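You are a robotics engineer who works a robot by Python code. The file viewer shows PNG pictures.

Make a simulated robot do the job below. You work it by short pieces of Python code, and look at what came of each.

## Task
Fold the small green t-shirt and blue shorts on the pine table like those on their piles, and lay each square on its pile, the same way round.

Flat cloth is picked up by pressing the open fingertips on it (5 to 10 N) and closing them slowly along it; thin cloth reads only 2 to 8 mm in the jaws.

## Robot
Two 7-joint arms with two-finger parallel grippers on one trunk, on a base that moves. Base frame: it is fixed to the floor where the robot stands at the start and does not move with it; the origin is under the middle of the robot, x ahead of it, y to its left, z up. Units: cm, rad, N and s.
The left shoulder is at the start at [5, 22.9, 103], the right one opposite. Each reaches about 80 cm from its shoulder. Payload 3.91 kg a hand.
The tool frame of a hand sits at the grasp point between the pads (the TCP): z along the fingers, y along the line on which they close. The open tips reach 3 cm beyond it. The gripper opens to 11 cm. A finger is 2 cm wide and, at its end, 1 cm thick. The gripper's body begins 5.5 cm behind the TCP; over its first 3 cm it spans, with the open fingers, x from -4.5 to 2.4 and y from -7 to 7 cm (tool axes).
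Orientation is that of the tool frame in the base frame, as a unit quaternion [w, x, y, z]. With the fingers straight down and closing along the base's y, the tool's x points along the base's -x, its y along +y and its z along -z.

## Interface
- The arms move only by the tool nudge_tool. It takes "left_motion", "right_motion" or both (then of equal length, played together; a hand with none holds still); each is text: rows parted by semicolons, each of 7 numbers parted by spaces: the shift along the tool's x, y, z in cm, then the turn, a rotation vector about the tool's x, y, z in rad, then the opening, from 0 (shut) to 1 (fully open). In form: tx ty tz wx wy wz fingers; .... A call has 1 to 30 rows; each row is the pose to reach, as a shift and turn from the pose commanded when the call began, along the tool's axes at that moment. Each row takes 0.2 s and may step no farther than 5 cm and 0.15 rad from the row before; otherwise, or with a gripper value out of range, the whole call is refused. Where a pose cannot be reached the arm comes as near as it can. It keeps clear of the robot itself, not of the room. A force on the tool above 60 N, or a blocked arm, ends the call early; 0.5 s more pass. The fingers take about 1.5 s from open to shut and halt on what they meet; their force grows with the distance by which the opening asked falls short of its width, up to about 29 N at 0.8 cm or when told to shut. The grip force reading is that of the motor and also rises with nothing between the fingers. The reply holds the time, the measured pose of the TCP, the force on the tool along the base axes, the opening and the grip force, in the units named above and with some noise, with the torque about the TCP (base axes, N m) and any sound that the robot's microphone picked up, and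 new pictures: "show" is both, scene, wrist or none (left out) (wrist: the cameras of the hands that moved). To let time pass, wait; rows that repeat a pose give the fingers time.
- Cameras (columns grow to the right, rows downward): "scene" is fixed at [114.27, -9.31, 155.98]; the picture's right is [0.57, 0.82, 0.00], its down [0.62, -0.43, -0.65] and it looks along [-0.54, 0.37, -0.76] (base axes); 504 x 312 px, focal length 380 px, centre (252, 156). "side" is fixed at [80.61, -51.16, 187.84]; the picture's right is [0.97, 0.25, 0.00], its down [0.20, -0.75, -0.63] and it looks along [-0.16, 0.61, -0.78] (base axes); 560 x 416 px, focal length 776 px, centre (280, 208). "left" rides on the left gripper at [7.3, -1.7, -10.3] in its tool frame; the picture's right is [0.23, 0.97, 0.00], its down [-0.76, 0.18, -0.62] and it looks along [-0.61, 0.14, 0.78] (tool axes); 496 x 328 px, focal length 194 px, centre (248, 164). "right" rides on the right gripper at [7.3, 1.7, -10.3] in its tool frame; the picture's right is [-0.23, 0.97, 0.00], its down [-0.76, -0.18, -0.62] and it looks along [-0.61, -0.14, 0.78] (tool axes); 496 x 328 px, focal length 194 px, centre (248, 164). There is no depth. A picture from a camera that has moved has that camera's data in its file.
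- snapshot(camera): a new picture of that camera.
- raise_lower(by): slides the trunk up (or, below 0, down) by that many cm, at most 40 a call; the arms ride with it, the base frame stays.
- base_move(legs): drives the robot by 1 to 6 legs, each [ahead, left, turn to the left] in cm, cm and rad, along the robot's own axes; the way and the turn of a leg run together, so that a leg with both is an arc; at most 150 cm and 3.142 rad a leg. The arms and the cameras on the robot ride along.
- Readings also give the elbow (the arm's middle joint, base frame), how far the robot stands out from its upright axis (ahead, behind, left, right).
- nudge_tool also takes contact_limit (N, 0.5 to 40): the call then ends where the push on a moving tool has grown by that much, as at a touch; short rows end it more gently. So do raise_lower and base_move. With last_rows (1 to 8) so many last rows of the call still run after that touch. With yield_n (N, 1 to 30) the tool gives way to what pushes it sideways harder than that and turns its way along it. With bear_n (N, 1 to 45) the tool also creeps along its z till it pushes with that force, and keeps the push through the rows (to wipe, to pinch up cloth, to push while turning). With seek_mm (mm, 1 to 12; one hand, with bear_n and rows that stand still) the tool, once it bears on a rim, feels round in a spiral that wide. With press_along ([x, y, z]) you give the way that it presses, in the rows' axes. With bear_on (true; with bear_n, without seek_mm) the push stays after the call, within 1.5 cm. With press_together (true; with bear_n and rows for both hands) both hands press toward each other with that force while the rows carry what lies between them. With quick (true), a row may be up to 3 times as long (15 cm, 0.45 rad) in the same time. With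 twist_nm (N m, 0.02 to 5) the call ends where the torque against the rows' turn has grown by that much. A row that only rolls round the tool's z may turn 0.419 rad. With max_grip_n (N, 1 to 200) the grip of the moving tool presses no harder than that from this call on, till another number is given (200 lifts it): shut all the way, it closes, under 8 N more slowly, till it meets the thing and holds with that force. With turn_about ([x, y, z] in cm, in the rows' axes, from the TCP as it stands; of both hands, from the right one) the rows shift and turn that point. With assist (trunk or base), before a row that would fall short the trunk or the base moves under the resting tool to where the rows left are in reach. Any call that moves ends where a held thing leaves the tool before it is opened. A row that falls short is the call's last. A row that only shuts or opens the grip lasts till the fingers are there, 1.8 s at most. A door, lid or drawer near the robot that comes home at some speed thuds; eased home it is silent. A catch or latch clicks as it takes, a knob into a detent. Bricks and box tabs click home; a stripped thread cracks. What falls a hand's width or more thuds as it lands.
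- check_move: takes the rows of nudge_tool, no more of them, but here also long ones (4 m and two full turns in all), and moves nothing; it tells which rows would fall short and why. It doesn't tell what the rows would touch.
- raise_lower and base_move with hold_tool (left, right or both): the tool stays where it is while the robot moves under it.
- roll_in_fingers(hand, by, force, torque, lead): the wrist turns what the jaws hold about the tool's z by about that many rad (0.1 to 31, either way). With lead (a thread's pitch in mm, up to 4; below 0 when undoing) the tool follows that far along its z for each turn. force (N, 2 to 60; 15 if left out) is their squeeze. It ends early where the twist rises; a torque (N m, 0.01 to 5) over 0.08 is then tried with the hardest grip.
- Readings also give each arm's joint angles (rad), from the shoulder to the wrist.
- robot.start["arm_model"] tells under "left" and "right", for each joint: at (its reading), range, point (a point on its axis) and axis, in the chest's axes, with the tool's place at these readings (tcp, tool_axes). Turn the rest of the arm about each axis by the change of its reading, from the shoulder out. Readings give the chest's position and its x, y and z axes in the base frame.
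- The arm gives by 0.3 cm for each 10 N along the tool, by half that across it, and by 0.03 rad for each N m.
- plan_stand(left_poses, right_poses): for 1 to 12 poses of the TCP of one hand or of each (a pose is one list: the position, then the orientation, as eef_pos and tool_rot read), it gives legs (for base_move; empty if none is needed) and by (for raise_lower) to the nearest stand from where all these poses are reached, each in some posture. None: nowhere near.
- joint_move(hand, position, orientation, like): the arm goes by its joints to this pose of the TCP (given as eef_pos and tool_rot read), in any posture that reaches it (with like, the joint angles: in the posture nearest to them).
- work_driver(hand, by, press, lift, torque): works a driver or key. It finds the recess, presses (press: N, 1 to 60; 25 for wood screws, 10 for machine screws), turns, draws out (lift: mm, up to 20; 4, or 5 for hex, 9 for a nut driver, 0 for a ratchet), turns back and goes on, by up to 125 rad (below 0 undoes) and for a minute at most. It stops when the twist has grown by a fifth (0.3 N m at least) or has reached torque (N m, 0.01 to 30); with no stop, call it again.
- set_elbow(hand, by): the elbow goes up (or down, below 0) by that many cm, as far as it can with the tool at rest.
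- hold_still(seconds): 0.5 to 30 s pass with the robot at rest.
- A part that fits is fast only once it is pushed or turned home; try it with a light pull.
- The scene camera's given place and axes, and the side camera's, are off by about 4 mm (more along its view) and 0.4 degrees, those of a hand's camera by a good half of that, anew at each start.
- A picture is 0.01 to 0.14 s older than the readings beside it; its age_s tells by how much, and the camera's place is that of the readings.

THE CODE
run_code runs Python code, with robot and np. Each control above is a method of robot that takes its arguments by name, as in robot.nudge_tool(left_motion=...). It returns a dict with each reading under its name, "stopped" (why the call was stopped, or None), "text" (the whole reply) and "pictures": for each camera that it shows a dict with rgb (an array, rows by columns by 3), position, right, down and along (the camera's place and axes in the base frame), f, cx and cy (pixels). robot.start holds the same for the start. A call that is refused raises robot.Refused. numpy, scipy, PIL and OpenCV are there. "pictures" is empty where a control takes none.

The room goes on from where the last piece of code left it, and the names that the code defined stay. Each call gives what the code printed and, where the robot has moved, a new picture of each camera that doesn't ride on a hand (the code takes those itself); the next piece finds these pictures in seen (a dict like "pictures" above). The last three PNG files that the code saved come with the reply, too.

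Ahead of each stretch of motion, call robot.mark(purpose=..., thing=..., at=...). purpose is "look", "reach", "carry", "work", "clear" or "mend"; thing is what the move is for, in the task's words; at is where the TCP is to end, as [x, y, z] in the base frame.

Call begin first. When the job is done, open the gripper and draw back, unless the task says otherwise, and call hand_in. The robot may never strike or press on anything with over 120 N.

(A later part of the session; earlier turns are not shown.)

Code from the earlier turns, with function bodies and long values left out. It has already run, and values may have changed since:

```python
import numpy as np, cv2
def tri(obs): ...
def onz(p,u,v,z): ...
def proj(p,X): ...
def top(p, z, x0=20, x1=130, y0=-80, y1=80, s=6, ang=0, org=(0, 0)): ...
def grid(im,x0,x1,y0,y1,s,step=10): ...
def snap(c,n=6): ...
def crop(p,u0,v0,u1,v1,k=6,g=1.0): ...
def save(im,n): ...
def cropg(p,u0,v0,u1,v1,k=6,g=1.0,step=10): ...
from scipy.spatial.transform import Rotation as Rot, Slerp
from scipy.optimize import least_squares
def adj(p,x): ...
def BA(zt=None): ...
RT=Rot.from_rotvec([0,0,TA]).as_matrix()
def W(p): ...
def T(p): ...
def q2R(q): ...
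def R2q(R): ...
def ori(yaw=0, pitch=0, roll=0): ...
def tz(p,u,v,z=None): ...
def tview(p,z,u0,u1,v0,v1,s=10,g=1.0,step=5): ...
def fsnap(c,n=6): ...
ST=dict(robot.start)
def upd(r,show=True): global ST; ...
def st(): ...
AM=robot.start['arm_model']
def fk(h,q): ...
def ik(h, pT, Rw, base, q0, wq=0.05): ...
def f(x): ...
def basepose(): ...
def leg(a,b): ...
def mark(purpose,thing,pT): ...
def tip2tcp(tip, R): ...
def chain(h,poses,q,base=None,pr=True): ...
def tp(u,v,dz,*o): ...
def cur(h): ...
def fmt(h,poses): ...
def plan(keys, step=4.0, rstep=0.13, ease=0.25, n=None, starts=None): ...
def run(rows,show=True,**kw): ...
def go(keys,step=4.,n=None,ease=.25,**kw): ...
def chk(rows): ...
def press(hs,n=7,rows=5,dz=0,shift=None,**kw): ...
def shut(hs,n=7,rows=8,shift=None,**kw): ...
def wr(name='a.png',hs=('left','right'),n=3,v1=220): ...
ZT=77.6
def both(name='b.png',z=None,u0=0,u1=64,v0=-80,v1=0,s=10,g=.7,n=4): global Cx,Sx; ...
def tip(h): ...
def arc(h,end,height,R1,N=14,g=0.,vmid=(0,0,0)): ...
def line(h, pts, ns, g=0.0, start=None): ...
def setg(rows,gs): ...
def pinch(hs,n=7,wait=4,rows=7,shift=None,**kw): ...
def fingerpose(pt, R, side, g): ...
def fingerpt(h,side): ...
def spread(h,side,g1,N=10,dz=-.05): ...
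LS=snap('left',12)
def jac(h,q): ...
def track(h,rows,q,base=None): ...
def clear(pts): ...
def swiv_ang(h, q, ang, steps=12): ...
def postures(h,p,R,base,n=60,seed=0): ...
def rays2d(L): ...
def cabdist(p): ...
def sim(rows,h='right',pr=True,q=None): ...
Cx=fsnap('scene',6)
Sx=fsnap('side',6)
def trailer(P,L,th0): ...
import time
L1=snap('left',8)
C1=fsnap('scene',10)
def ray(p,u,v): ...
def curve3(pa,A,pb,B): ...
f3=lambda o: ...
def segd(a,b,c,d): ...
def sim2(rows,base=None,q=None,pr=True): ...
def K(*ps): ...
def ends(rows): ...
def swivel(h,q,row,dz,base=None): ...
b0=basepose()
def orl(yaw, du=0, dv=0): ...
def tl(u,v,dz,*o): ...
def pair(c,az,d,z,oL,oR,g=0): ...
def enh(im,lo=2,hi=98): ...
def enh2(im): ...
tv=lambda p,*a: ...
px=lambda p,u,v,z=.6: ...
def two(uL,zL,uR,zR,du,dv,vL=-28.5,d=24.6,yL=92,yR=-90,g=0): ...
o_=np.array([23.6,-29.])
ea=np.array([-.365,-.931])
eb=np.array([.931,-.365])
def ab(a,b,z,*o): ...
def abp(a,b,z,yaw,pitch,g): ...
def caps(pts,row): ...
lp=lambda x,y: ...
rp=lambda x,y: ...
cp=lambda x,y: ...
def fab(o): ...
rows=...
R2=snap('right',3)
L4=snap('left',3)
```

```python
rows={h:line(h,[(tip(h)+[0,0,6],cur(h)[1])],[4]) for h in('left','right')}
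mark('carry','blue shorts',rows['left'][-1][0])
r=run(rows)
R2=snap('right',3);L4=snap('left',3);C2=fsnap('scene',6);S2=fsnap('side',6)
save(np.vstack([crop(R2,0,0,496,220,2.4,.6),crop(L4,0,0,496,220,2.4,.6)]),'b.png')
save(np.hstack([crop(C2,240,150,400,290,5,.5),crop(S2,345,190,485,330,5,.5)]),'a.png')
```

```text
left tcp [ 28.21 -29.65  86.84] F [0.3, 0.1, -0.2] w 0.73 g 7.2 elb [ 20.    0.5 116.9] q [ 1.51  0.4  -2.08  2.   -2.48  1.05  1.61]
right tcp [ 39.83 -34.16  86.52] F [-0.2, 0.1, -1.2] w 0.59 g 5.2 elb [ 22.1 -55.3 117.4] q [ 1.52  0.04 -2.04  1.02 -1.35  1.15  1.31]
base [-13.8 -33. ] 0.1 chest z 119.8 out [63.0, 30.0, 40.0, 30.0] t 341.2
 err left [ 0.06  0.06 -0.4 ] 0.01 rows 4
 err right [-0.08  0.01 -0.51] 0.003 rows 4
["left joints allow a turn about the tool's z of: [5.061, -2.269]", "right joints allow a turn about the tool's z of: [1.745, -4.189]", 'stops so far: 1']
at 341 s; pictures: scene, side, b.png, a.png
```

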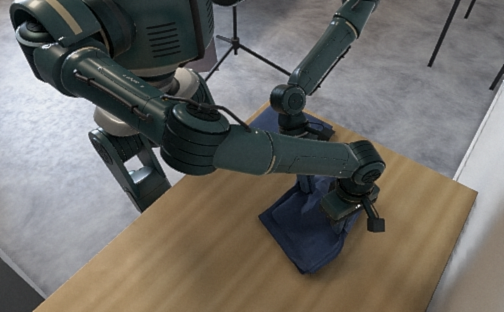

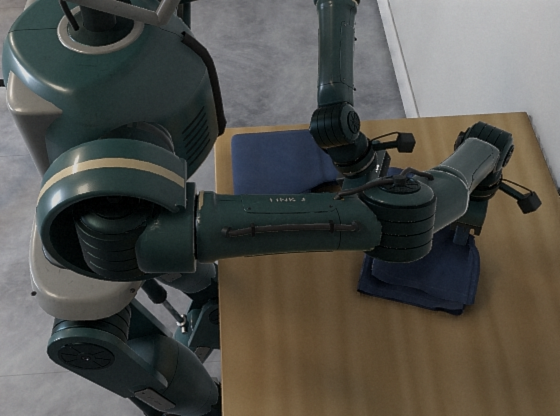

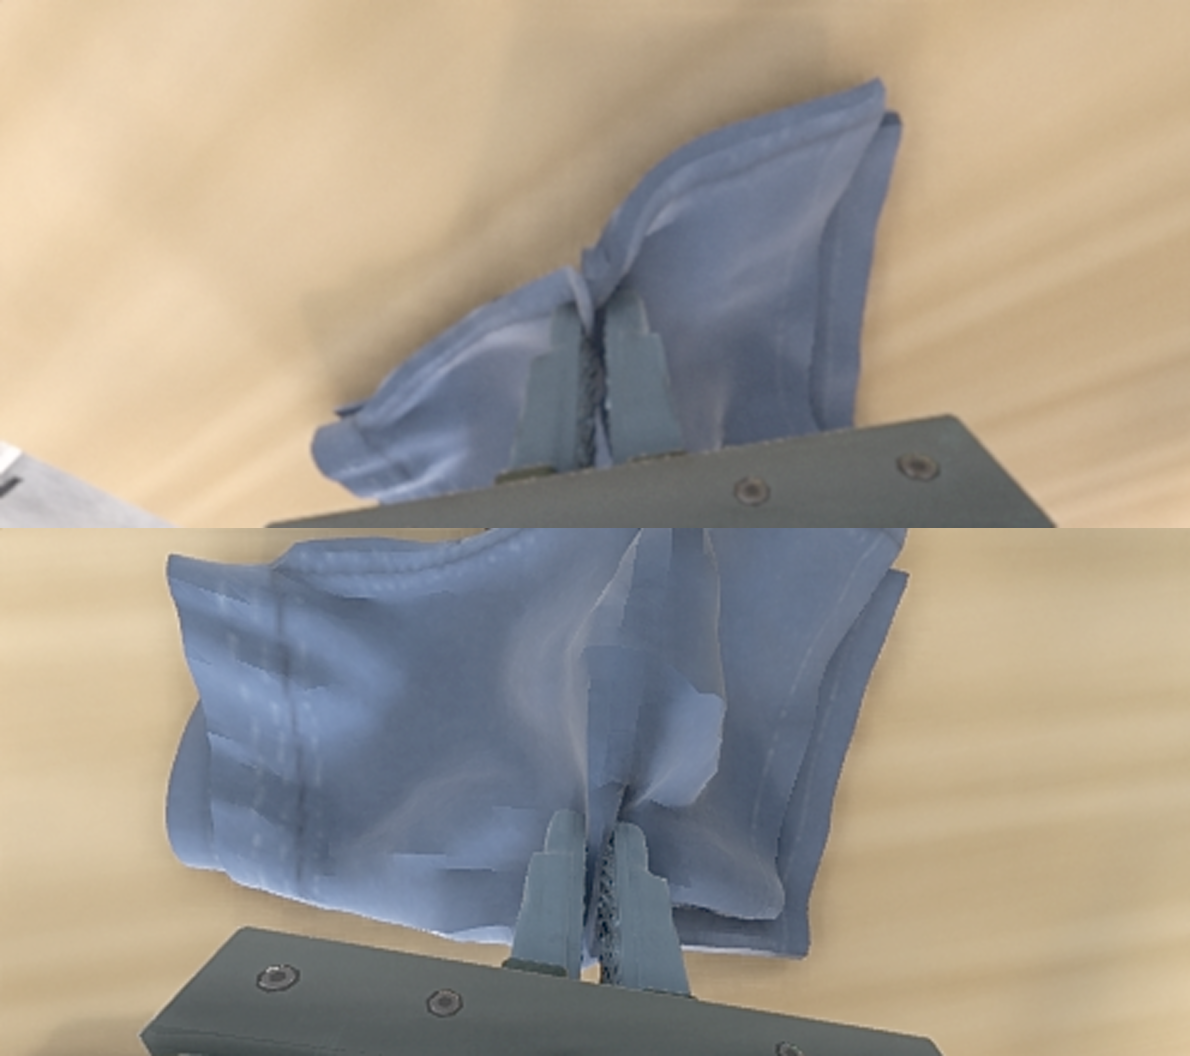

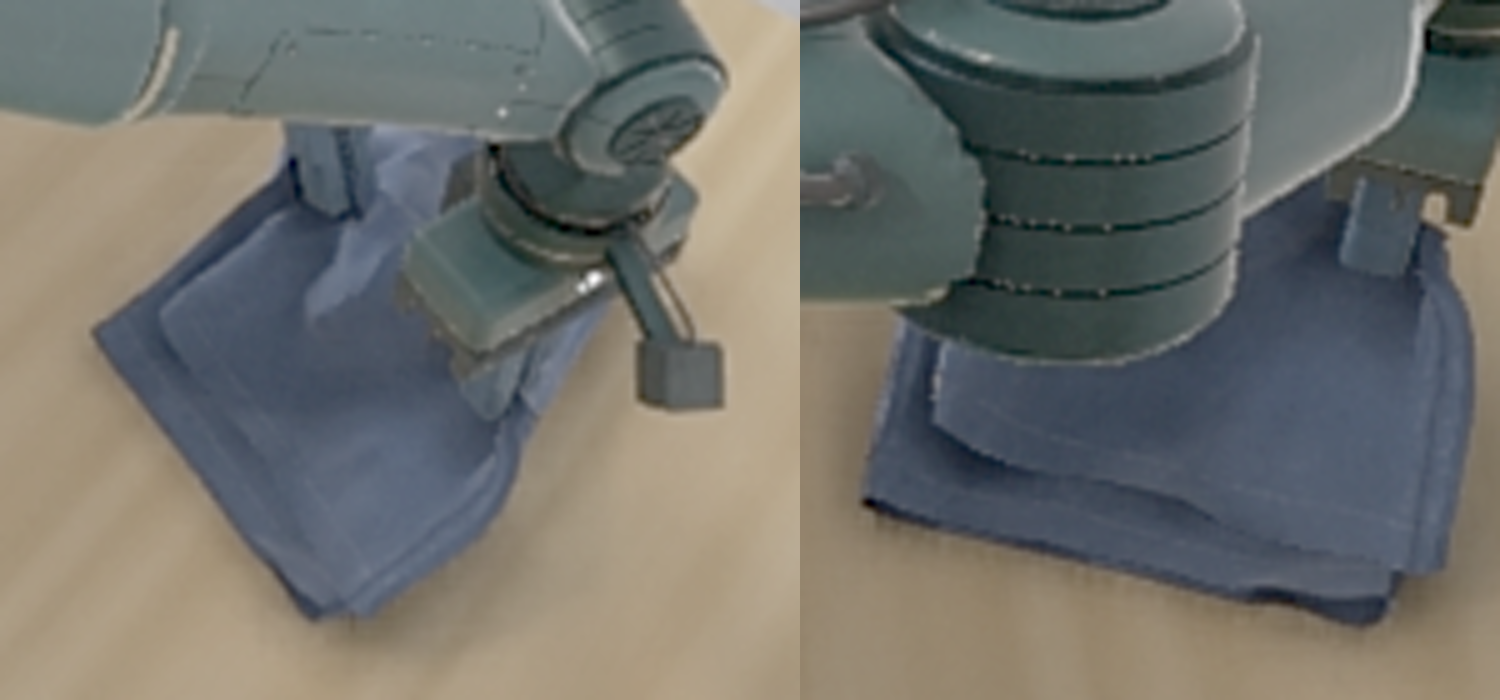

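```python
save(cropg(C1,160,0,360,120,6,.6,20),'a.png')
for n,(x,y) in {'legA':(317,90),'legB':(201,82),'legC':(218,38)}.items():print(n,tz(C1,x,y,1).round(0))
print('hub',f3([(C1,237,44),(LS,889/2,387/2),(L1,887/2,340/2)]))
print('legtip',f3([(C1,317,90),(LS,692/2,389/2),(L1,688/2,350/2)]))
print('legtip2',f3([(LS,935/2,193/2),(L1,931/2,142/2)]))
```

```text
legA [-31.  98.   1.]
legB [-95.  58.   1.]
legC [-121.  105.    1.]
hub (array([-82.83,  81.36, -54.33]), array([0.66, 0.51, 0.61]))
legtip (array([-33.59, 102.06, -78.47]), array([1.6 , 1.02, 0.6 ]))
legtip2 (array([-87.57,  28.16, -78.96]), array([0.02, 0.02]))
at 341 s; pictures: a.png
```

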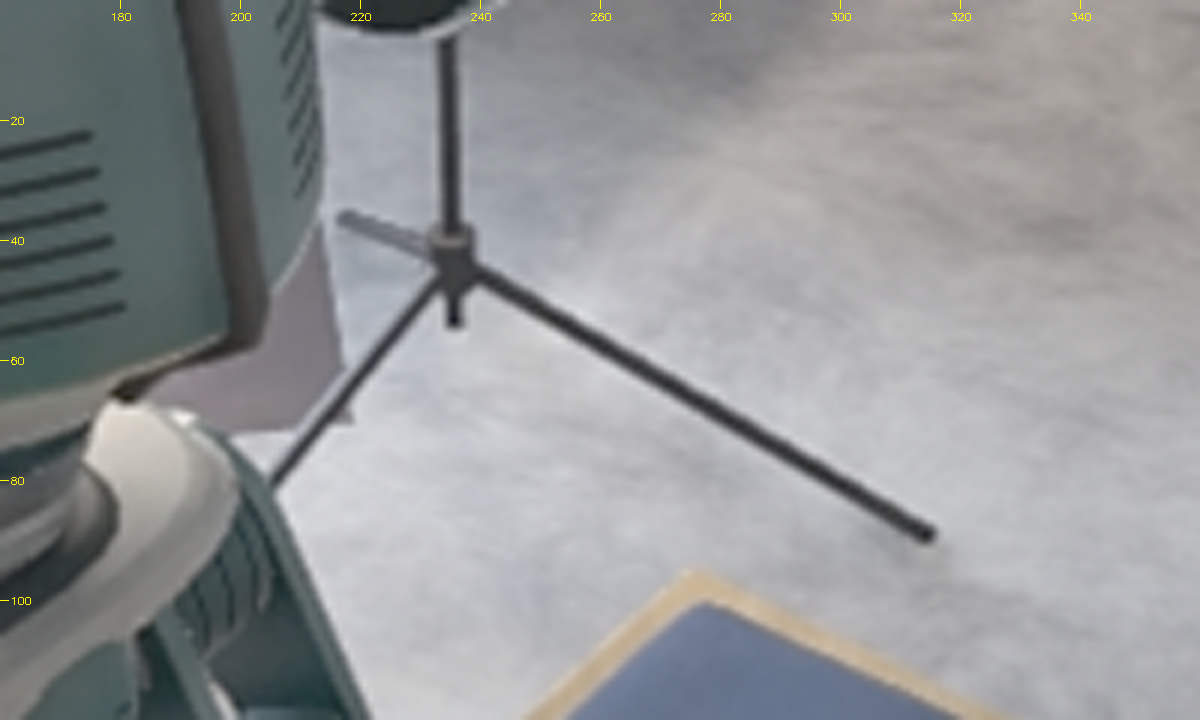

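```python
G0={h:(tip(h),cur(h)[1]) for h in('left','right')};mid0=(G0['left'][0]+G0['right'][0])/2
dG=G0['right'][0]-G0['left'][0];az0=np.degrees(np.arctan2(dG[1],dG[0]));print(az0,np.linalg.norm(dG))
def bund(u,v,z,az,lean,stretch=.4,g=0):
    # pair of grips as one body: az = direction left->right grip, lean tips toward the waist side
    Rz=Rot.from_euler('z',az-az0,degrees=True);ax=np.array([np.cos(np.radians(az)),np.sin(np.radians(az)),0])
    M=(Rot.from_rotvec(ax*np.radians(lean))*Rz).as_matrix();out=[]
    for h,s in(('left',-1),('right',1)):
        t=np.array([u,v,ZT+z])+M@(G0[h][0]-mid0)+s*ax*stretch/2;R=RT@M@RT.T@G0[h][1];out.append((tip2tcp(t,R),R,g))
    return tuple(out)
print((RT.T@bund(0,0,0,-90,50)[1][1][:,2]).round(2))
A=plan(K(bund(35,-31.5,14,az0-5,0),bund(35,-25,22,-55,12),bund(33,-14.4,21.5,-90,45)),step=2.6,rstep=.11);q=sim2(A,b0)
for bt in([-38,-21],[-42,-20]):
    b1=np.array([*bt,0,b0[3]]);q2=dict(q)
    for s in np.linspace(0,1,12)[1:]:q2={h:track(h,[A[h][-1]],q2[h],b0+(b1-b0)*s)[0][0] for h in A}
    B=plan(K(bund(26,-14.4,13.8,-90,50),bund(15,-14.4,9,-90,56),bund(4.8,-14.4,4.2,-90,65)),step=2.2,starts=ends(A));q3=sim2(B,b1,q2)
```

```text
-21.288850155696025 10.96118333462081
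[ 0.77 -0.   -0.64]
l err 0.0 min [ 1.53  0.41 -2.54  2.02 -2.46  0.33 -0.94] max [ 2.22  1.4  -2.04  2.26 -1.8   1.06  1.6 ] end [ 2.22  1.4  -2.54  2.18 -1.8   0.33 -0.94] elb [ -3.  20. 122.] 
r err 0.1 min [ 1.17 -0.14 -2.08  1.04 -2.78  0.97  1.33] max [ 2.03  0.14 -1.4   1.66 -1.29  1.82  3.  ] end [ 1.17 -0.14 -1.4   1.62 -2.78  1.82  3.  ] elb [ 19. -49. 108.] cab 21
  arm gap 2.8 row 0 / 19
l err 2.2 min [ 1.36  0.45 -2.57  1.22 -1.28 -1.07 -2.12] max [ 1.85  0.7  -1.98  2.   -0.65  0.33 -1.03] end [ 1.36  0.7  -2.57  2.   -0.88 -1.07 -2.12] elb [-10.  21. 113.] 
r err 11.7 min [ 0.9   0.01 -1.91  0.96 -2.86  1.18  2.56] max [ 1.29  0.3  -1.25  1.96 -2.63  1.63  3.  ] end [ 0.9   0.29 -1.91  1.96 -2.86  1.63  3.  ] elb [-10. -51. 101.] cab 26
  arm gap 3.2 row 14 / 19
l err 1.3 min [ 1.42  0.41 -2.57  0.93 -1.21 -1.02 -2.04] max [ 1.77  0.62 -1.82  1.9  -0.67  0.46 -1.18] end [ 1.42  0.62 -2.57  1.9  -0.82 -1.02 -2.04] elb [-12.  20. 114.] 
r err 11.4 min [ 0.9  -0.1  -1.83  0.64 -2.86  1.02  2.41] max [ 1.34  0.33 -1.22  1.88 -2.57  1.51  3.  ] end [ 0.9   0.33 -1.83  1.88 -2.86  1.51  3.  ] elb [-14. -51. 101.] cab 25
  arm gap 3.2 row 14 / 19
at 341 s; pictures: none, as the robot has not moved
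```

```python
def marg(h,rows,q,base):
    o=track(h,rows,q,base);Q=np.array([x[0] for x in o]);lo,hi=np.array(AM[h]['range']).T
    m=np.minimum(Q-lo,hi-Q);m[:,3]-=.25;return Q[-1],float(m.min())-max(x[2] for x in o),int(m.min(0).argmin())+1
res=[]
for leans in[(25,35,42,50),(35,45,50,55)]:
  A=plan(K(bund(35,-31.5,14,az0-5,0),bund(34,-25,22,-55,8),bund(31,-14.4,21.5,-90,leans[0])),step=4,rstep=.13)
  B=plan(K(bund(24.5,-14.4,13.8,-90,leans[1]),bund(15,-14.4,9,-90,leans[2]),bund(4.8,-14.4,4.2,-90,leans[3])),step=4,starts=ends(A))
  qA={h:marg(h,A[h],np.array(ST[h+'_joint angles']),b0) for h in A};print(leans,{h:qA[h][1:] for h in qA})
  for bt in([-32,-21,0],[-32,-10,0],[-34,-2,0],[-34,-12,-15],[-36,-4,-15],[-32,-20,-20]):
    b1=np.array([*bt,b0[3]]);out=[]
    for h in A:
      for dz in(0,8,-8):
        q2=qA[h][0];m0=9
        for s in np.linspace(0,1,7)[1:]:q2,m,j=marg(h,[A[h][-1]],q2,b0+(b1-b0)*s);m0=min(m0,m)
        if dz:q2=swivel(h,q2,A[h][-1],dz,b1)
        _,m,j=marg(h,B[h],q2,b1);out.append(f'{h[0]}{dz}:{m0:.2f}/{m:.2f}J{j}')
    print(' ',bt,' '.join(out))
```

```text
(25, 35, 42, 50) {'left': (np.float64(0.04950136130211986), 4), 'right': (np.float64(-0.011789224530030819), 7)}
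  [-32, -21, 0] l0:0.26/-3.47J5 l8:0.26/-2.48J3 l-8:0.26/-2.45J5 r0:-0.01/-7.87J3 r8:-0.01/-11.18J3 r-8:-0.01/-7.87J5
  [-32, -10, 0] l0:0.24/-9.06J5 l8:0.24/-2.74J3 l-8:0.24/-7.23J5 r0:-0.01/-10.27J4 r8:-0.01/-10.27J4 r-8:-0.01/-10.27J4
  [-34, -2, 0] l0:0.24/-7.70J5 l8:0.24/-3.61J3 l-8:0.24/-8.56J5 r0:-0.01/-10.07J4 r8:-0.01/-10.07J4 r-8:-0.01/-10.07J4
  [-34, -12, -15] l0:0.22/-12.11J4 l8:0.22/-18.43J3 l-8:0.22/-9.38J4 r0:-0.01/-6.89J5 r8:-0.01/-17.98J2 r-8:-0.01/-6.89J5
  [-36, -4, -15] l0:0.22/-10.19J5 l8:0.22/-13.15J3 l-8:0.22/-10.78J5 r0:-0.01/-6.40J5 r8:-0.01/-23.09J2 r-8:-0.01/-6.47J5
  [-32, -20, -20] l0:0.22/-20.08J4 l8:0.22/-20.16J4 l-8:0.22/-15.26J4 r0:-11.13/-7.62J2 r8:-11.13/-7.44J2 r-8:-11.13/-7.44J2
(35, 45, 50, 55) {'left': (np.float64(0.021030786959074434), 4), 'right': (np.float64(-0.06768599252345447), 7)}
  [-32, -21, 0] l0:0.16/-2.95J5 l8:0.16/-0.38J3 l-8:0.16/-2.13J5 r0:-0.04/-9.43J5 r8:-0.04/-9.43J5 r-8:-0.04/-9.43J5
  [-32, -10, 0] l0:0.14/-9.06J5 l8:0.14/-2.88J3 l-8:0.14/-7.30J5 r0:-0.05/-12.73J4 r8:-0.05/-12.73J4 r-8:-0.05/-12.73J4
  [-34, -2, 0] l0:0.14/-8.87J5 l8:0.14/-4.57J3 l-8:0.14/-10.70J5 r0:-0.05/-12.96J4 r8:-0.05/-12.96J4 r-8:-0.05/-12.98J4
  [-34, -12, -15] l0:0.12/-12.04J4 l8:0.12/-12.28J4 l-8:0.12/-9.04J4 r0:-0.03/-9.25J5 r8:-0.03/-9.25J5 r-8:-0.03/-9.25J5
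  [-36, -4, -15] l0:0.12/-11.49J5 l8:0.12/-17.92J3 l-8:0.12/-13.13J4 r0:-0.03/-9.08J5 r8:-0.03/-9.08J5 r-8:-0.03/-9.10J5
  [-32, -20, -20] l0:0.12/-23.22J4 l8:0.12/-23.28J4 l-8:0.12/-9.46J4 r0:-0.47/-7.97J5 r8:-0.47/-7.97J5 r-8:-0.47/-7.97J5
at 341 s; pictures: none, as the robot has not moved
```

```python
def best(h,row,base,q0):
    Rb=RT@Rot.from_euler('z',base[2],degrees=True).as_matrix();ob=W([base[0],base[1],base[3]])
    p=Rb.T@(W(row[0])-ob);R=Rb.T@row[1];lo,hi=np.array(AM[h]['range']).T
    def f(q):
        a,b,_=fk(h,q);m=np.minimum(q-lo,hi-q);return np.r_[a-p,20*Rot.from_matrix(R.T@b).as_rotvec(),.02*(q-q0),.6*np.maximum(0,.5-m)]
    s=least_squares(f,np.clip(q0,lo+.02,hi-.02),bounds=(lo,hi),max_nfev=60);m=np.minimum(s.x-lo,hi-s.x)
    return s.x,np.linalg.norm(s.fun[:6]),m.min()
qL=np.array([1.6,.7,-2.,1.6,-1.8,.8,-.2]);qR=np.array([1.4,.1,-1.8,1.3,-1.9,1.3,2.5])
for lean in(0,20,40):
  for bt in([-30,-20,0],[-42,-20,0],[-42,-8,0],[-50,-12,0],[-42,0,-15]):
    s=''
    for P in((28,18),(4.8,4.2)):
      rows=bund(P[0],-14.4,P[1],-90,lean)
      for h,row,q0 in(('left',rows[0],qL),('right',rows[1],qR)):
        q,e,m=best(h,row,[*bt,120],q0);s+=f' {h[0]} e{e:.1f} m{m:.2f} J5-7 {q[4:].round(1)} |'
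    print(lean,bt,s)
```

```text
0 [-30, -20, 0]  l e0.0 m0.82 J5-7 [-1.1  1.2 -1.1] | r e0.0 m0.38 J5-7 [-1.6  1.5  2.4] | l e0.0 m0.47 J5-7 [-1.7  0.6 -0.5] | r e0.0 m0.16 J5-7 [-2.4  1.8  2.8] |
0 [-42, -20, 0]  l e2.9 m0.10 J5-7 [-0.8  1.3 -1.5] | r e5.7 m0.10 J5-7 [-1.6  1.3  2. ] | l e0.0 m0.78 J5-7 [-1.3  0.8 -0.9] | r e0.0 m0.36 J5-7 [-2.2  1.6  2.6] |
0 [-42, -8, 0]  l e3.8 m0.10 J5-7 [-0.9  1.2 -1.4] | r e3.5 m0.10 J5-7 [-1.6  1.4  1.8] | l e0.0 m0.75 J5-7 [-1.5  0.7 -0.6] | r e0.0 m0.44 J5-7 [-2.1  1.5  2.6] |
0 [-50, -12, 0]  l e9.2 m0.10 J5-7 [-1.   1.1 -1.4] | r e9.9 m0.10 J5-7 [-1.6  1.2  1.8] | l e0.0 m0.79 J5-7 [-1.3  0.9 -1. ] | r e0.0 m0.58 J5-7 [-1.7  1.3  2.4] |
0 [-42, 0, -15]  l e0.7 m0.12 J5-7 [-0.9  1.3 -1.3] | r e7.4 m0.10 J5-7 [-1.6  1.3  1.7] | l e0.0 m0.64 J5-7 [-1.6  0.6 -0.3] | r e0.0 m0.67 J5-7 [-1.7  1.3  2.3] |
20 [-30, -20, 0]  l e0.0 m0.86 J5-7 [-1.4  0.8 -1. ] | r e0.0 m0.40 J5-7 [-2.3  1.6  2.6] | l e0.0 m0.29 J5-7 [-2.4  0.8 -0.5] | r e0.0 m0.04 J5-7 [-2.8  1.8  3. ] |
20 [-42, -20, 0]  l e0.0 m0.67 J5-7 [-1.2  1.  -1.4] | r e0.7 m0.10 J5-7 [-1.8  1.2  2.1] | l e0.0 m0.50 J5-7 [-2.   0.4 -0.5] | r e0.0 m0.21 J5-7 [-2.6  1.6  2.8] |
20 [-42, -8, 0]  l e0.0 m0.45 J5-7 [-1.2  1.  -1.3] | r e0.0 m0.55 J5-7 [-1.8  1.2  2.1] | l e0.0 m0.65 J5-7 [-2.2  0.6 -0.1] | r e0.0 m0.32 J5-7 [-2.5  1.5  2.7] |
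20 [-50, -12, 0]  l e4.6 m0.10 J5-7 [-0.9  0.9 -1.6] | r e4.8 m0.10 J5-7 [-1.8  1.   1.9] | l e0.0 m0.65 J5-7 [-1.7  0.5 -0.7] | r e0.0 m0.41 J5-7 [-2.4  1.4  2.6] |
20 [-42, 0, -15]  l e0.0 m0.80 J5-7 [-1.4  0.8 -0.9] | r e2.1 m0.10 J5-7 [-1.7  1.1  1.7] | l e0.0 m0.41 J5-7 [-2.5  0.8  0.1] | r e0.0 m0.50 J5-7 [-2.3  1.3  2.5] |
40 [-30, -20, 0]  l e0.0 m0.60 J5-7 [-2.   0.4 -0.5] | r e0.0 m0.21 J5-7 [-2.6  1.5  2.8] | l e0.0 m0.24 J5-7 [-2.6  1.1 -1.7] | r e4.8 m0.00 J5-7 [-2.9  1.7  3. ] |
40 [-42, -20, 0]  l e0.0 m0.96 J5-7 [-1.5  0.6 -1.3] | r e0.0 m0.42 J5-7 [-2.4  1.1  2.6] | l e0.0 m0.40 J5-7 [-2.5  0.8 -1.1] | r e1.5 m0.00 J5-7 [-2.9  1.5  3. ] |
40 [-42, -8, 0]  l e0.0 m0.68 J5-7 [-1.6  0.5 -1. ] | r e0.0 m0.50 J5-7 [-2.4  1.1  2.5] | l e0.0 m0.07 J5-7 [-2.8  0.9 -0.8] | r e0.9 m0.00 J5-7 [-2.9  1.3  3. ] |
40 [-50, -12, 0]  l e0.6 m0.12 J5-7 [-1.   0.7 -1.9] | r e0.3 m0.15 J5-7 [-1.9  0.8  2. ] | l e0.0 m0.35 J5-7 [-2.5  0.7 -0.8] | r e0.0 m0.00 J5-7 [-2.9  1.2  2.9] |
40 [-42, 0, -15]  l e0.0 m0.64 J5-7 [-2.   0.5 -0.3] | r e0.0 m0.47 J5-7 [-2.   0.9  2.2] | l e1.9 m0.00 J5-7 [-2.9  1.  -0.4] | r e0.0 m0.01 J5-7 [-2.9  1.1  2.6] |
at 341 s; pictures: none, as the robot has not moved
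```

```python
for bz in(106,98):
 for lean in(25,45):
  for bt in([-38,-20,0],[-42,-14,0],[-42,-6,0],[-46,-10,0]):
    s=''
    for P in((28,18),(4.8,4.2)):
      rows=bund(P[0],-14.4,P[1],-90,lean)
      for h,row,q0 in(('left',rows[0],qL),('right',rows[1],qR)):
        q,e,m=best(h,row,[*bt,bz],q0);s+=f' {h[0]} e{e:.1f} m{m:.2f} {q[4:].round(1)} |'
    print(bz,lean,bt,s)
```

```text
106 25 [-38, -20, 0]  l e0.0 m0.95 [-1.3  1.1 -1.1] | r e0.0 m0.40 [-1.8  1.4  2.4] | l e0.0 m0.28 [-2.   0.7 -0.3] | r e0.0 m0.06 [-2.5  1.9  2.9] |
106 25 [-42, -14, 0]  l e0.0 m0.69 [-1.3  1.1 -1.2] | r e0.0 m0.43 [-1.7  1.4  2.2] | l e0.0 m0.45 [-2.   0.7 -0.2] | r e0.0 m0.19 [-2.4  1.8  2.8] |
106 25 [-42, -6, 0]  l e0.0 m0.48 [-1.3  1.  -1.1] | r e0.0 m0.63 [-1.8  1.4  2.2] | l e0.0 m0.54 [-2.1  0.8 -0. ] | r e0.0 m0.28 [-2.3  1.7  2.7] |
106 25 [-46, -10, 0]  l e0.7 m0.12 [-1.1  1.1 -1.5] | r e0.6 m0.12 [-1.7  1.3  1.9] | l e0.0 m0.65 [-1.9  0.7 -0.3] | r e0.0 m0.31 [-2.4  1.7  2.7] |
106 45 [-38, -20, 0]  l e0.0 m0.87 [-1.6  0.6 -1. ] | r e0.0 m0.38 [-2.4  1.4  2.6] | l e0.0 m0.13 [-2.5  1.  -0.7] | r e0.6 m0.00 [-2.9  1.9  3. ] |
106 45 [-42, -14, 0]  l e0.0 m0.89 [-1.5  0.6 -1. ] | r e0.0 m0.50 [-2.4  1.3  2.5] | l e0.0 m0.28 [-2.6  1.1 -0.6] | r e0.0 m0.01 [-2.8  1.7  2.9] |
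106 45 [-42, -6, 0]  l e0.0 m0.69 [-1.6  0.6 -0.8] | r e0.0 m0.50 [-2.2  1.2  2.5] | l e0.0 m0.15 [-2.7  1.  -0.1] | r e0.0 m0.04 [-2.8  1.6  2.8] |
106 45 [-46, -10, 0]  l e0.0 m0.67 [-1.5  0.7 -1.2] | r e0.0 m0.54 [-2.   1.   2.5] | l e0.0 m0.29 [-2.6  1.  -0.4] | r e0.0 m0.07 [-2.8  1.6  2.8] |
98 25 [-38, -20, 0]  l e0.0 m0.79 [-1.2  1.2 -1.1] | r e0.0 m0.32 [-1.7  1.5  2.3] | l e0.0 m0.25 [-1.7  0.8 -0.4] | r e0.3 m0.00 [-2.2  2.   3. ] |
98 25 [-42, -14, 0]  l e0.0 m0.61 [-1.3  1.2 -1.2] | r e0.0 m0.29 [-1.6  1.4  2. ] | l e0.0 m0.43 [-1.7  0.8 -0.3] | r e0.0 m0.04 [-2.   1.7  3. ] |
98 25 [-42, -6, 0]  l e0.0 m0.38 [-1.2  1.2 -1.2] | r e0.0 m0.54 [-1.7  1.5  2. ] | l e0.0 m0.52 [-1.8  0.8 -0.1] | r e0.0 m0.16 [-2.   1.7  2.8] |
98 25 [-46, -10, 0]  l e1.7 m0.11 [-1.1  1.2 -1.5] | r e1.8 m0.11 [-1.7  1.4  1.8] | l e0.0 m0.62 [-1.7  0.8 -0.3] | r e0.0 m0.20 [-2.   1.7  2.8] |
98 45 [-38, -20, 0]  l e0.0 m0.97 [-1.5  0.8 -1. ] | r e0.0 m0.47 [-2.4  1.5  2.5] | l e0.0 m0.06 [-2.4  0.8 -0.1] | r e0.6 m0.00 [-2.7  2.   3. ] |
98 45 [-42, -14, 0]  l e0.0 m0.86 [-1.5  0.8 -1. ] | r e0.0 m0.50 [-2.   1.3  2.5] | l e0.0 m0.23 [-2.4  0.9 -0.2] | r e0.0 m0.08 [-2.6  1.9  2.9] |
98 45 [-42, -6, 0]  l e0.0 m0.66 [-1.5  0.8 -0.9] | r e0.0 m0.60 [-2.1  1.3  2.4] | l e0.0 m0.33 [-2.5  1.   0.1] | r e0.0 m0.19 [-2.6  1.8  2.8] |
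98 45 [-46, -10, 0]  l e0.0 m0.63 [-1.4  0.8 -1.2] | r e0.0 m0.61 [-2.   1.2  2.3] | l e0.0 m0.41 [-2.4  0.8 -0.1] | r e0.0 m0.20 [-2.6  1.7  2.8] |
at 341 s; pictures: none, as the robot has not moved
```

```python
A=plan(K(bund(35,-31.5,14,az0-5,0),bund(35,-26,21.5,-50,6),bund(29.5,-14.4,21.5,-85,22)),step=2.6,rstep=.11);q=sim2(A,b0)
for bt in([-41,-9],[-43,-7]):
    b1=np.array([*bt,0,b0[3]]);q2=dict(q)
    for s in np.linspace(0,1,12)[1:]:q2={h:track(h,[A[h][-1]],q2[h],b0+(b1-b0)*s)[0][0] for h in A}
    print({h:q2[h].round(2) for h in q2})
    B=plan(K(bund(23.5,-14.4,14.5,-90,27),bund(14,-14.4,9.5,-90,28),bund(4.8,-14.4,4.4,-90,28)),step=2.2,starts=ends(A));q3=sim2(B,b1,q2)
```

```text
l err 0.0 min [ 1.53  0.41 -2.27  2.02 -2.46  0.71 -0.92] max [ 2.12  1.4  -2.04  2.21 -1.43  1.06  1.6 ] end [ 2.12  1.4  -2.27  2.17 -1.43  0.75 -0.92] elb [ -2.  20. 122.] 
r err 0.0 min [ 1.54 -0.24 -2.09  1.04 -1.44  1.    1.33] max [ 2.08  0.1  -1.95  1.54 -1.25  1.25  3.  ] end [ 2.08 -0.24 -2.09  1.54 -1.41  1.    3.  ] elb [ 18. -47. 134.] cab 21
  arm gap 2.8 row 0 / 16
{'left': array([ 1.64,  0.15, -1.89,  0.77, -1.02,  0.8 , -1.13]), 'right': array([ 1.73,  0.08, -2.14,  0.66, -1.19,  1.03,  2.01])}
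l err 0.0 min [ 1.37  0.17 -2.38  0.81 -2.63  0.17 -1.12] max [ 1.78  0.54 -1.9   1.86 -1.04  0.77  0.25] end [ 1.37  0.54 -2.04  1.86 -2.63  0.57  0.25] elb [ -9.  28. 113.] 
r err 0.0 min [ 1.06  0.11 -2.48  0.73 -2.58  0.63  2.06] max [ 1.9   0.63 -1.61  1.94 -1.21  1.33  3.  ] end [ 1.06  0.63 -1.61  1.94 -2.58  1.33  3.  ] elb [-13. -48. 107.] cab 28
  arm gap 3.1 row 3 / 17
{'left': array([ 1.58, -0.03, -1.83,  0.43, -0.98,  0.9 , -1.27]), 'right': array([ 1.65,  0.01, -2.09,  0.39, -1.16,  1.09,  1.83])}
l err 0.0 min [ 1.41  0.   -2.49  0.5  -2.58  0.08 -1.25] max [ 1.8   0.45 -1.84  1.77 -0.99  0.87  0.27] end [ 1.41  0.45 -2.07  1.77 -2.58  0.53  0.27] elb [-10.  28. 114.] 
r err 0.0 min [ 1.17  0.06 -2.5   0.51 -2.51  0.6   1.9 ] max [ 1.88  0.66 -1.72  1.89 -1.18  1.22  3.  ] end [ 1.17  0.66 -1.72  1.89 -2.51  1.22  3.  ] elb [-14. -47. 110.] cab 29
  arm gap 3.1 row 3 / 17
at 341 s; pictures: none, as the robot has not moved
```

```python
A=plan(K(bund(35,-31.5,14,az0-5,0),bund(34,-26,21.5,-48,6),bund(30,-16,21.5,-72,20)),step=2.6,rstep=.11);q=sim2(A,b0)
b1=np.array([-41,-9,0,b0[3]]);q2=dict(q)
for s in np.linspace(0,1,12)[1:]:q2={h:track(h,[A[h][-1]],q2[h],b0+(b1-b0)*s)[0][0] for h in A}
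print({h:q2[h].round(2) for h in q2})
B=plan(K(bund(25,-14.6,15.5,-88,25),bund(14,-14.4,9.5,-90,26),bund(4.8,-14.4,4.4,-90,26)),step=2.2,starts=ends(A))
for dz in(0,-5,-10):
    print(dz);q3={h:swivel(h,q2[h],A[h][-1],dz,b1) if dz else q2[h] for h in q2};sim2(B,b1,q3)
```

```text
l err 0.0 min [ 1.53  0.41 -2.32  2.02 -2.46  0.74 -0.36] max [ 2.17  1.35 -2.04  2.31 -1.75  1.06  1.59] end [ 2.17  1.35 -2.32  2.3  -1.75  0.74 -0.36] elb [ -1.  20. 123.] 
r err 0.0 min [ 1.54 -0.11 -2.04  1.04 -1.47  1.01  1.33] max [ 1.99  0.11 -1.95  1.55 -1.25  1.25  2.88] end [ 1.99 -0.11 -2.02  1.55 -1.47  1.01  2.88] elb [ 20. -51. 131.] cab 21
  arm gap 2.8 row 0 / 14
{'left': array([ 1.68,  0.13, -1.93,  0.9 , -1.26,  0.74, -0.63]), 'right': array([ 1.58, -0.07, -1.91,  0.13, -1.19,  1.19,  1.44])}
0
l err 0.0 min [ 1.37  0.14 -2.18  0.91 -2.54  0.33 -0.95] max [ 1.67  0.54 -1.9   1.85 -1.26  0.73  0.19] end [ 1.37  0.54 -2.02  1.85 -2.54  0.56  0.19] elb [ -9.  28. 114.] 
r err 0.0 min [ 1.11  0.04 -2.34  0.39 -2.51  0.75  1.6 ] max [ 1.82  0.62 -1.65  1.92 -1.23  1.31  3.  ] end [ 1.11  0.62 -1.65  1.92 -2.51  1.31  3.  ] elb [-12. -48. 108.] cab 28
  arm gap 3.0 row 2 / 18
-5
l err 0.0 min [ 1.05  0.17 -1.63  0.91 -2.45  0.7  -0.92] max [ 1.47  0.61 -1.48  1.85 -1.66  0.93 -0.19] end [ 1.05  0.61 -1.63  1.85 -2.45  0.73 -0.19] elb [-13.  30. 107.] 
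r err 40.7 min [ 1.1  -0.4  -1.94  0.03 -2.51  1.04  1.11] max [ 1.79  0.95 -1.26  1.92 -0.54  1.33  3.  ] end [ 1.1   0.62 -1.65  1.92 -2.51  1.31  3.  ] elb [-13. -48. 108.] cab 20
  arm gap -6.2 row 0 / 18
-10
l err 0.0 min [ 0.67  0.11 -1.17  0.91 -2.46  0.94 -0.99] max [ 1.28  0.56 -1.03  1.85 -1.99  1.13 -0.53] end [ 0.67  0.56 -1.17  1.85 -2.46  0.94 -0.53] elb [-18.  29.  99.] 
r err 40.7 min [ 1.1  -0.4  -1.94  0.03 -2.51  1.04  1.11] max [ 1.79  0.95 -1.26  1.92 -0.54  1.33  3.  ] end [ 1.1   0.62 -1.65  1.92 -2.51  1.31  3.  ] elb [-13. -48. 108.] cab 20
  arm gap -6.2 row 0 / 18
at 341 s; pictures: none, as the robot has not moved
```

```python
A=plan(K(bund(35,-31.5,14,az0-4,0),bund(34,-26.5,21.5,-46,5),bund(28.5,-15.2,21.8,-80,20)),step=2.2,rstep=.09);q=sim2(A,b0);chk(A)
mark('carry','blue shorts',A['left'][-1][0])
r=run(A);time.sleep(2)
R2=snap('right',3);L4=snap('left',3);C2=fsnap('scene',3);S2=fsnap('side',3)
save(np.vstack([crop(R2,0,0,496,220,2.4,.6),crop(L4,0,0,496,220,2.4,.6)]),'b.png')
save(np.hstack([crop(C2,240,60,400,220,5,.5),crop(S2,300,50,460,210,5,.5)]),'a.png')
```

```text
l err 0.0 min [ 1.52  0.41 -2.27  2.01 -2.46  0.75 -0.7 ] max [ 2.14  1.42 -2.03  2.28 -1.54  1.06  1.6 ] end [ 2.14  1.42 -2.27  2.26 -1.54  0.78 -0.7 ] elb [ -3.  20. 122.] 
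r err 0.0 min [ 1.54 -0.17 -2.04  1.04 -1.44  1.03  1.32] max [ 2.05  0.1  -1.94  1.58 -1.24  1.26  3.  ] end [ 2.05 -0.17 -2.04  1.58 -1.43  1.03  3.  ] elb [ 18. -49. 133.] cab 21
  arm gap 2.8 row 0 / 19
every row is in reach
left tcp [ 26.28  -8.23 102.02] F [0.4, 0.3, -0.3] w 0.66 g 5.3 elb [ -3.1  20.2 121.8] q [ 2.07  1.42 -2.19  2.25 -1.54  0.79 -0.71]
right tcp [ 28.73 -20.93 101.82] F [-0.1, -0.1, -1.8] w 0.59 g 5.1 elb [ 14.7 -45.3 137.1] q [ 2.24 -0.3  -2.23  1.56 -1.14  0.8   2.98]
base [-13.8 -33. ] 0.1 chest z 119.88 out [47.0, 30.0, 60.0, 30.0] t 345.5
 err left [ 0.04  0.06 -0.15] 0.002 rows 19
 err right [ 0.14  0.   -0.05] 0.005 rows 19
["left joints allow a turn about the tool's z of: [2.269, -3.665]", "right joints allow a turn about the tool's z of: [0.0, -5.934]", 'stops so far: 1']
at 348 s; pictures: scene, side, b.png, a.png
```

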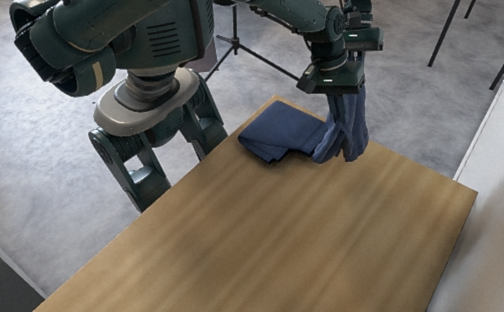

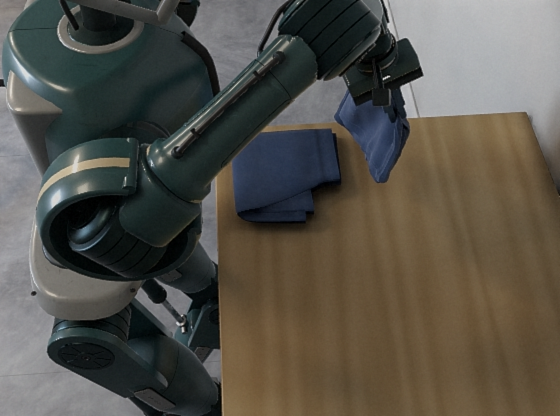

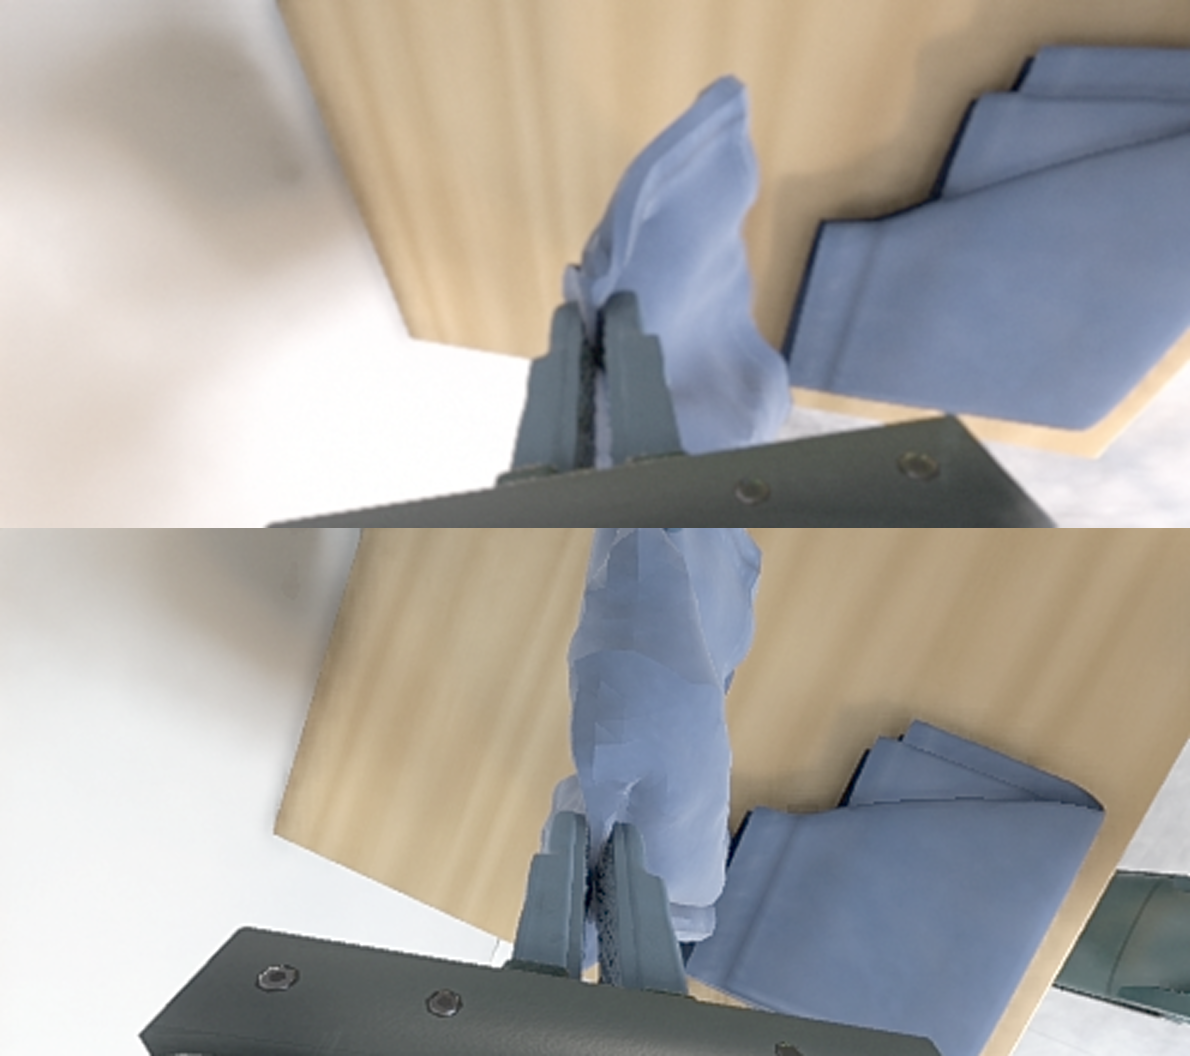

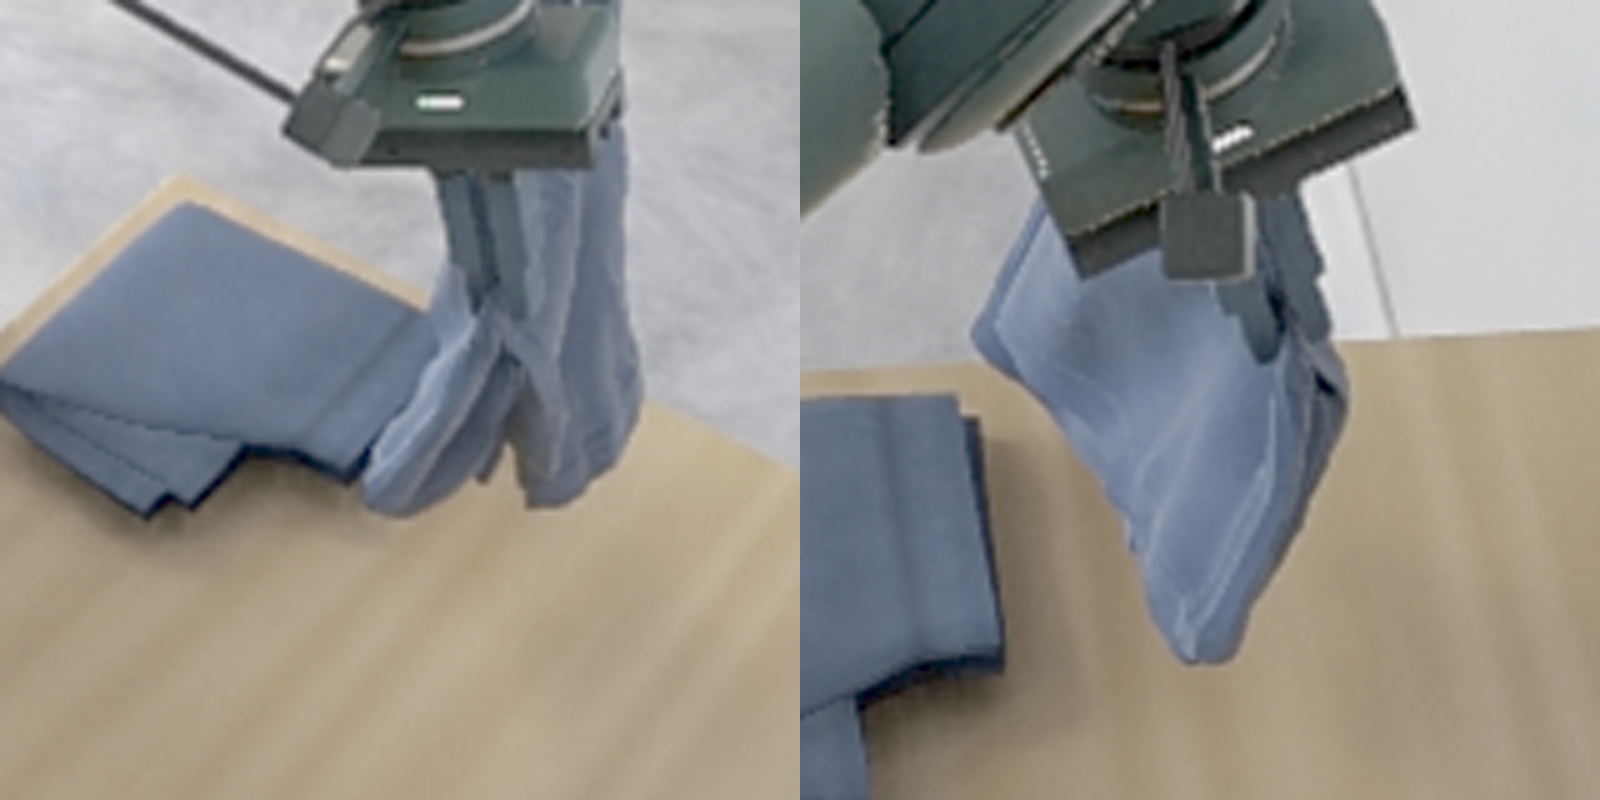

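```python
C2=fsnap('scene',3);S2=fsnap('side',3);R2=snap('right',3);L4=snap('left',3)
save(np.hstack([cropg(C2,300,90,380,180,9,.45),cropg(S2,325,85,420,175+0,9,.45)]),'a.png')
print('outer hem',f3([(S2,382,182),(C2,317,162),(R2,730/2.4,78/2.4)]))
print('inner hem',f3([(S2,335,119),(L4,712/2.4,(935-528)/2.4)]))
print('waist outer',tz(C2,347,161,ZT+3).round(1),tz(C2,347,161,ZT+5).round(1))
print(tip('left')-[0,0,ZT],tip('right')-[0,0,ZT])
```

```text
outer hem (array([ 28.28, -25.29,  10.4 ]), array([0.2 , 0.52, 0.67]))
inner hem (array([22.4 , -7.3 ,  8.01]), array([0.32, 0.32]))
waist outer [ 32.2 -13.9  80.6] [ 32.7 -15.6  82.6]
[27.42846515 -9.58491769 22.00485433] [ 29.73640823 -20.74729292  21.39798589]
at 348 s; pictures: a.png
```

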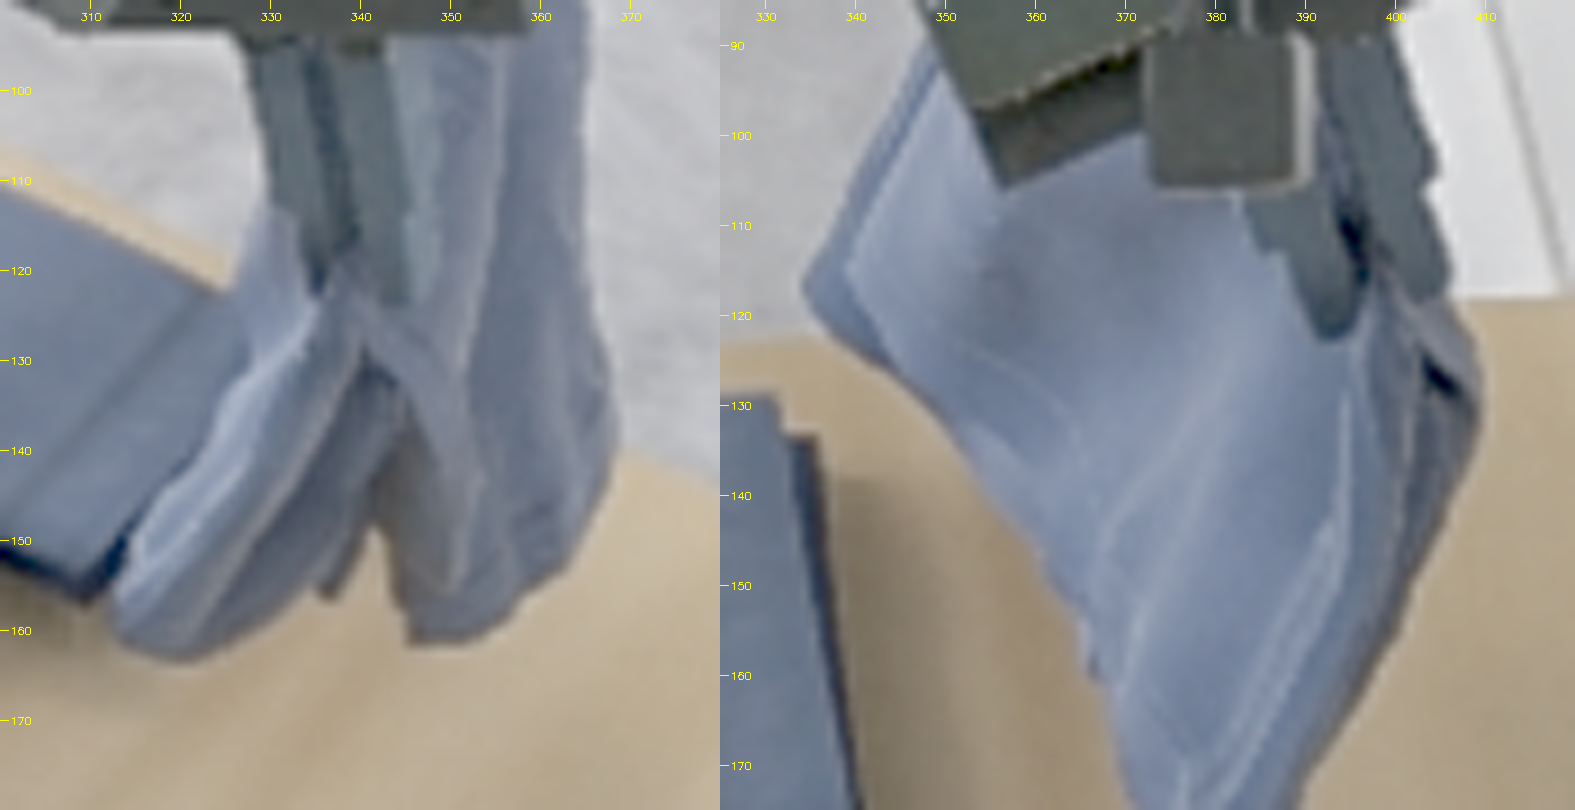

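```python
b=basepose();print(b,leg(b,[-40.5,-9,0]))
mark('carry','blue shorts',cur('left')[0])
r=robot.base_move(legs=[leg(b,[-40.5,-9,0])],hold_tool='both');upd(r);print(r['stopped'],r['text'][-300:])
print(tip('left')-[0,0,ZT],tip('right')-[0,0,ZT])
```

```text
[-13.81262927 -32.95804868   0.12842412 119.88      ] [-26.66, 23.99, -0.0022]
left tcp [ 26.06  -8.4  102.  ] F [0.2, -0.2, -0.5] w 0.66 g 5.6 elb [ -5.3  17.9 121.3] q [ 1.63  0.2  -1.81  0.93 -1.25  0.8  -0.84]
right tcp [ 28.59 -21.03 101.81] F [-0.4, 0.4, -1.6] w 0.59 g 4.6 elb [ -5.1 -33.6 124.9] q [ 1.77  0.09 -2.23  0.68 -1.04  1.02  1.88]
base [-40.8  -9.5] 0.3 chest z 119.92 out [73.0, 30.0, 35.0, 32.0] t 355.8
None , 1.876]
right_elbow: [46.3, 17.09, 124.9]
trunk travel left (down, up): [-41.9, 8.4]
robot x, y, heading: [4.74, 28.64, 0.329]
stands out: [73.0, 30.0, 35.0, 32.0]
chest position: [4.72, 28.52, 119.92]
chest axes: [[0.9464, 0.323, -0.0001], [-0.323, 0.9464, 0.0], [0.0001, 0.0, 1.0]]
stops so far: 1
[27.22034333 -9.75531454 21.98836146] [ 29.58804479 -20.83670758  21.38869648]
at 356 s; pictures: scene, side
```

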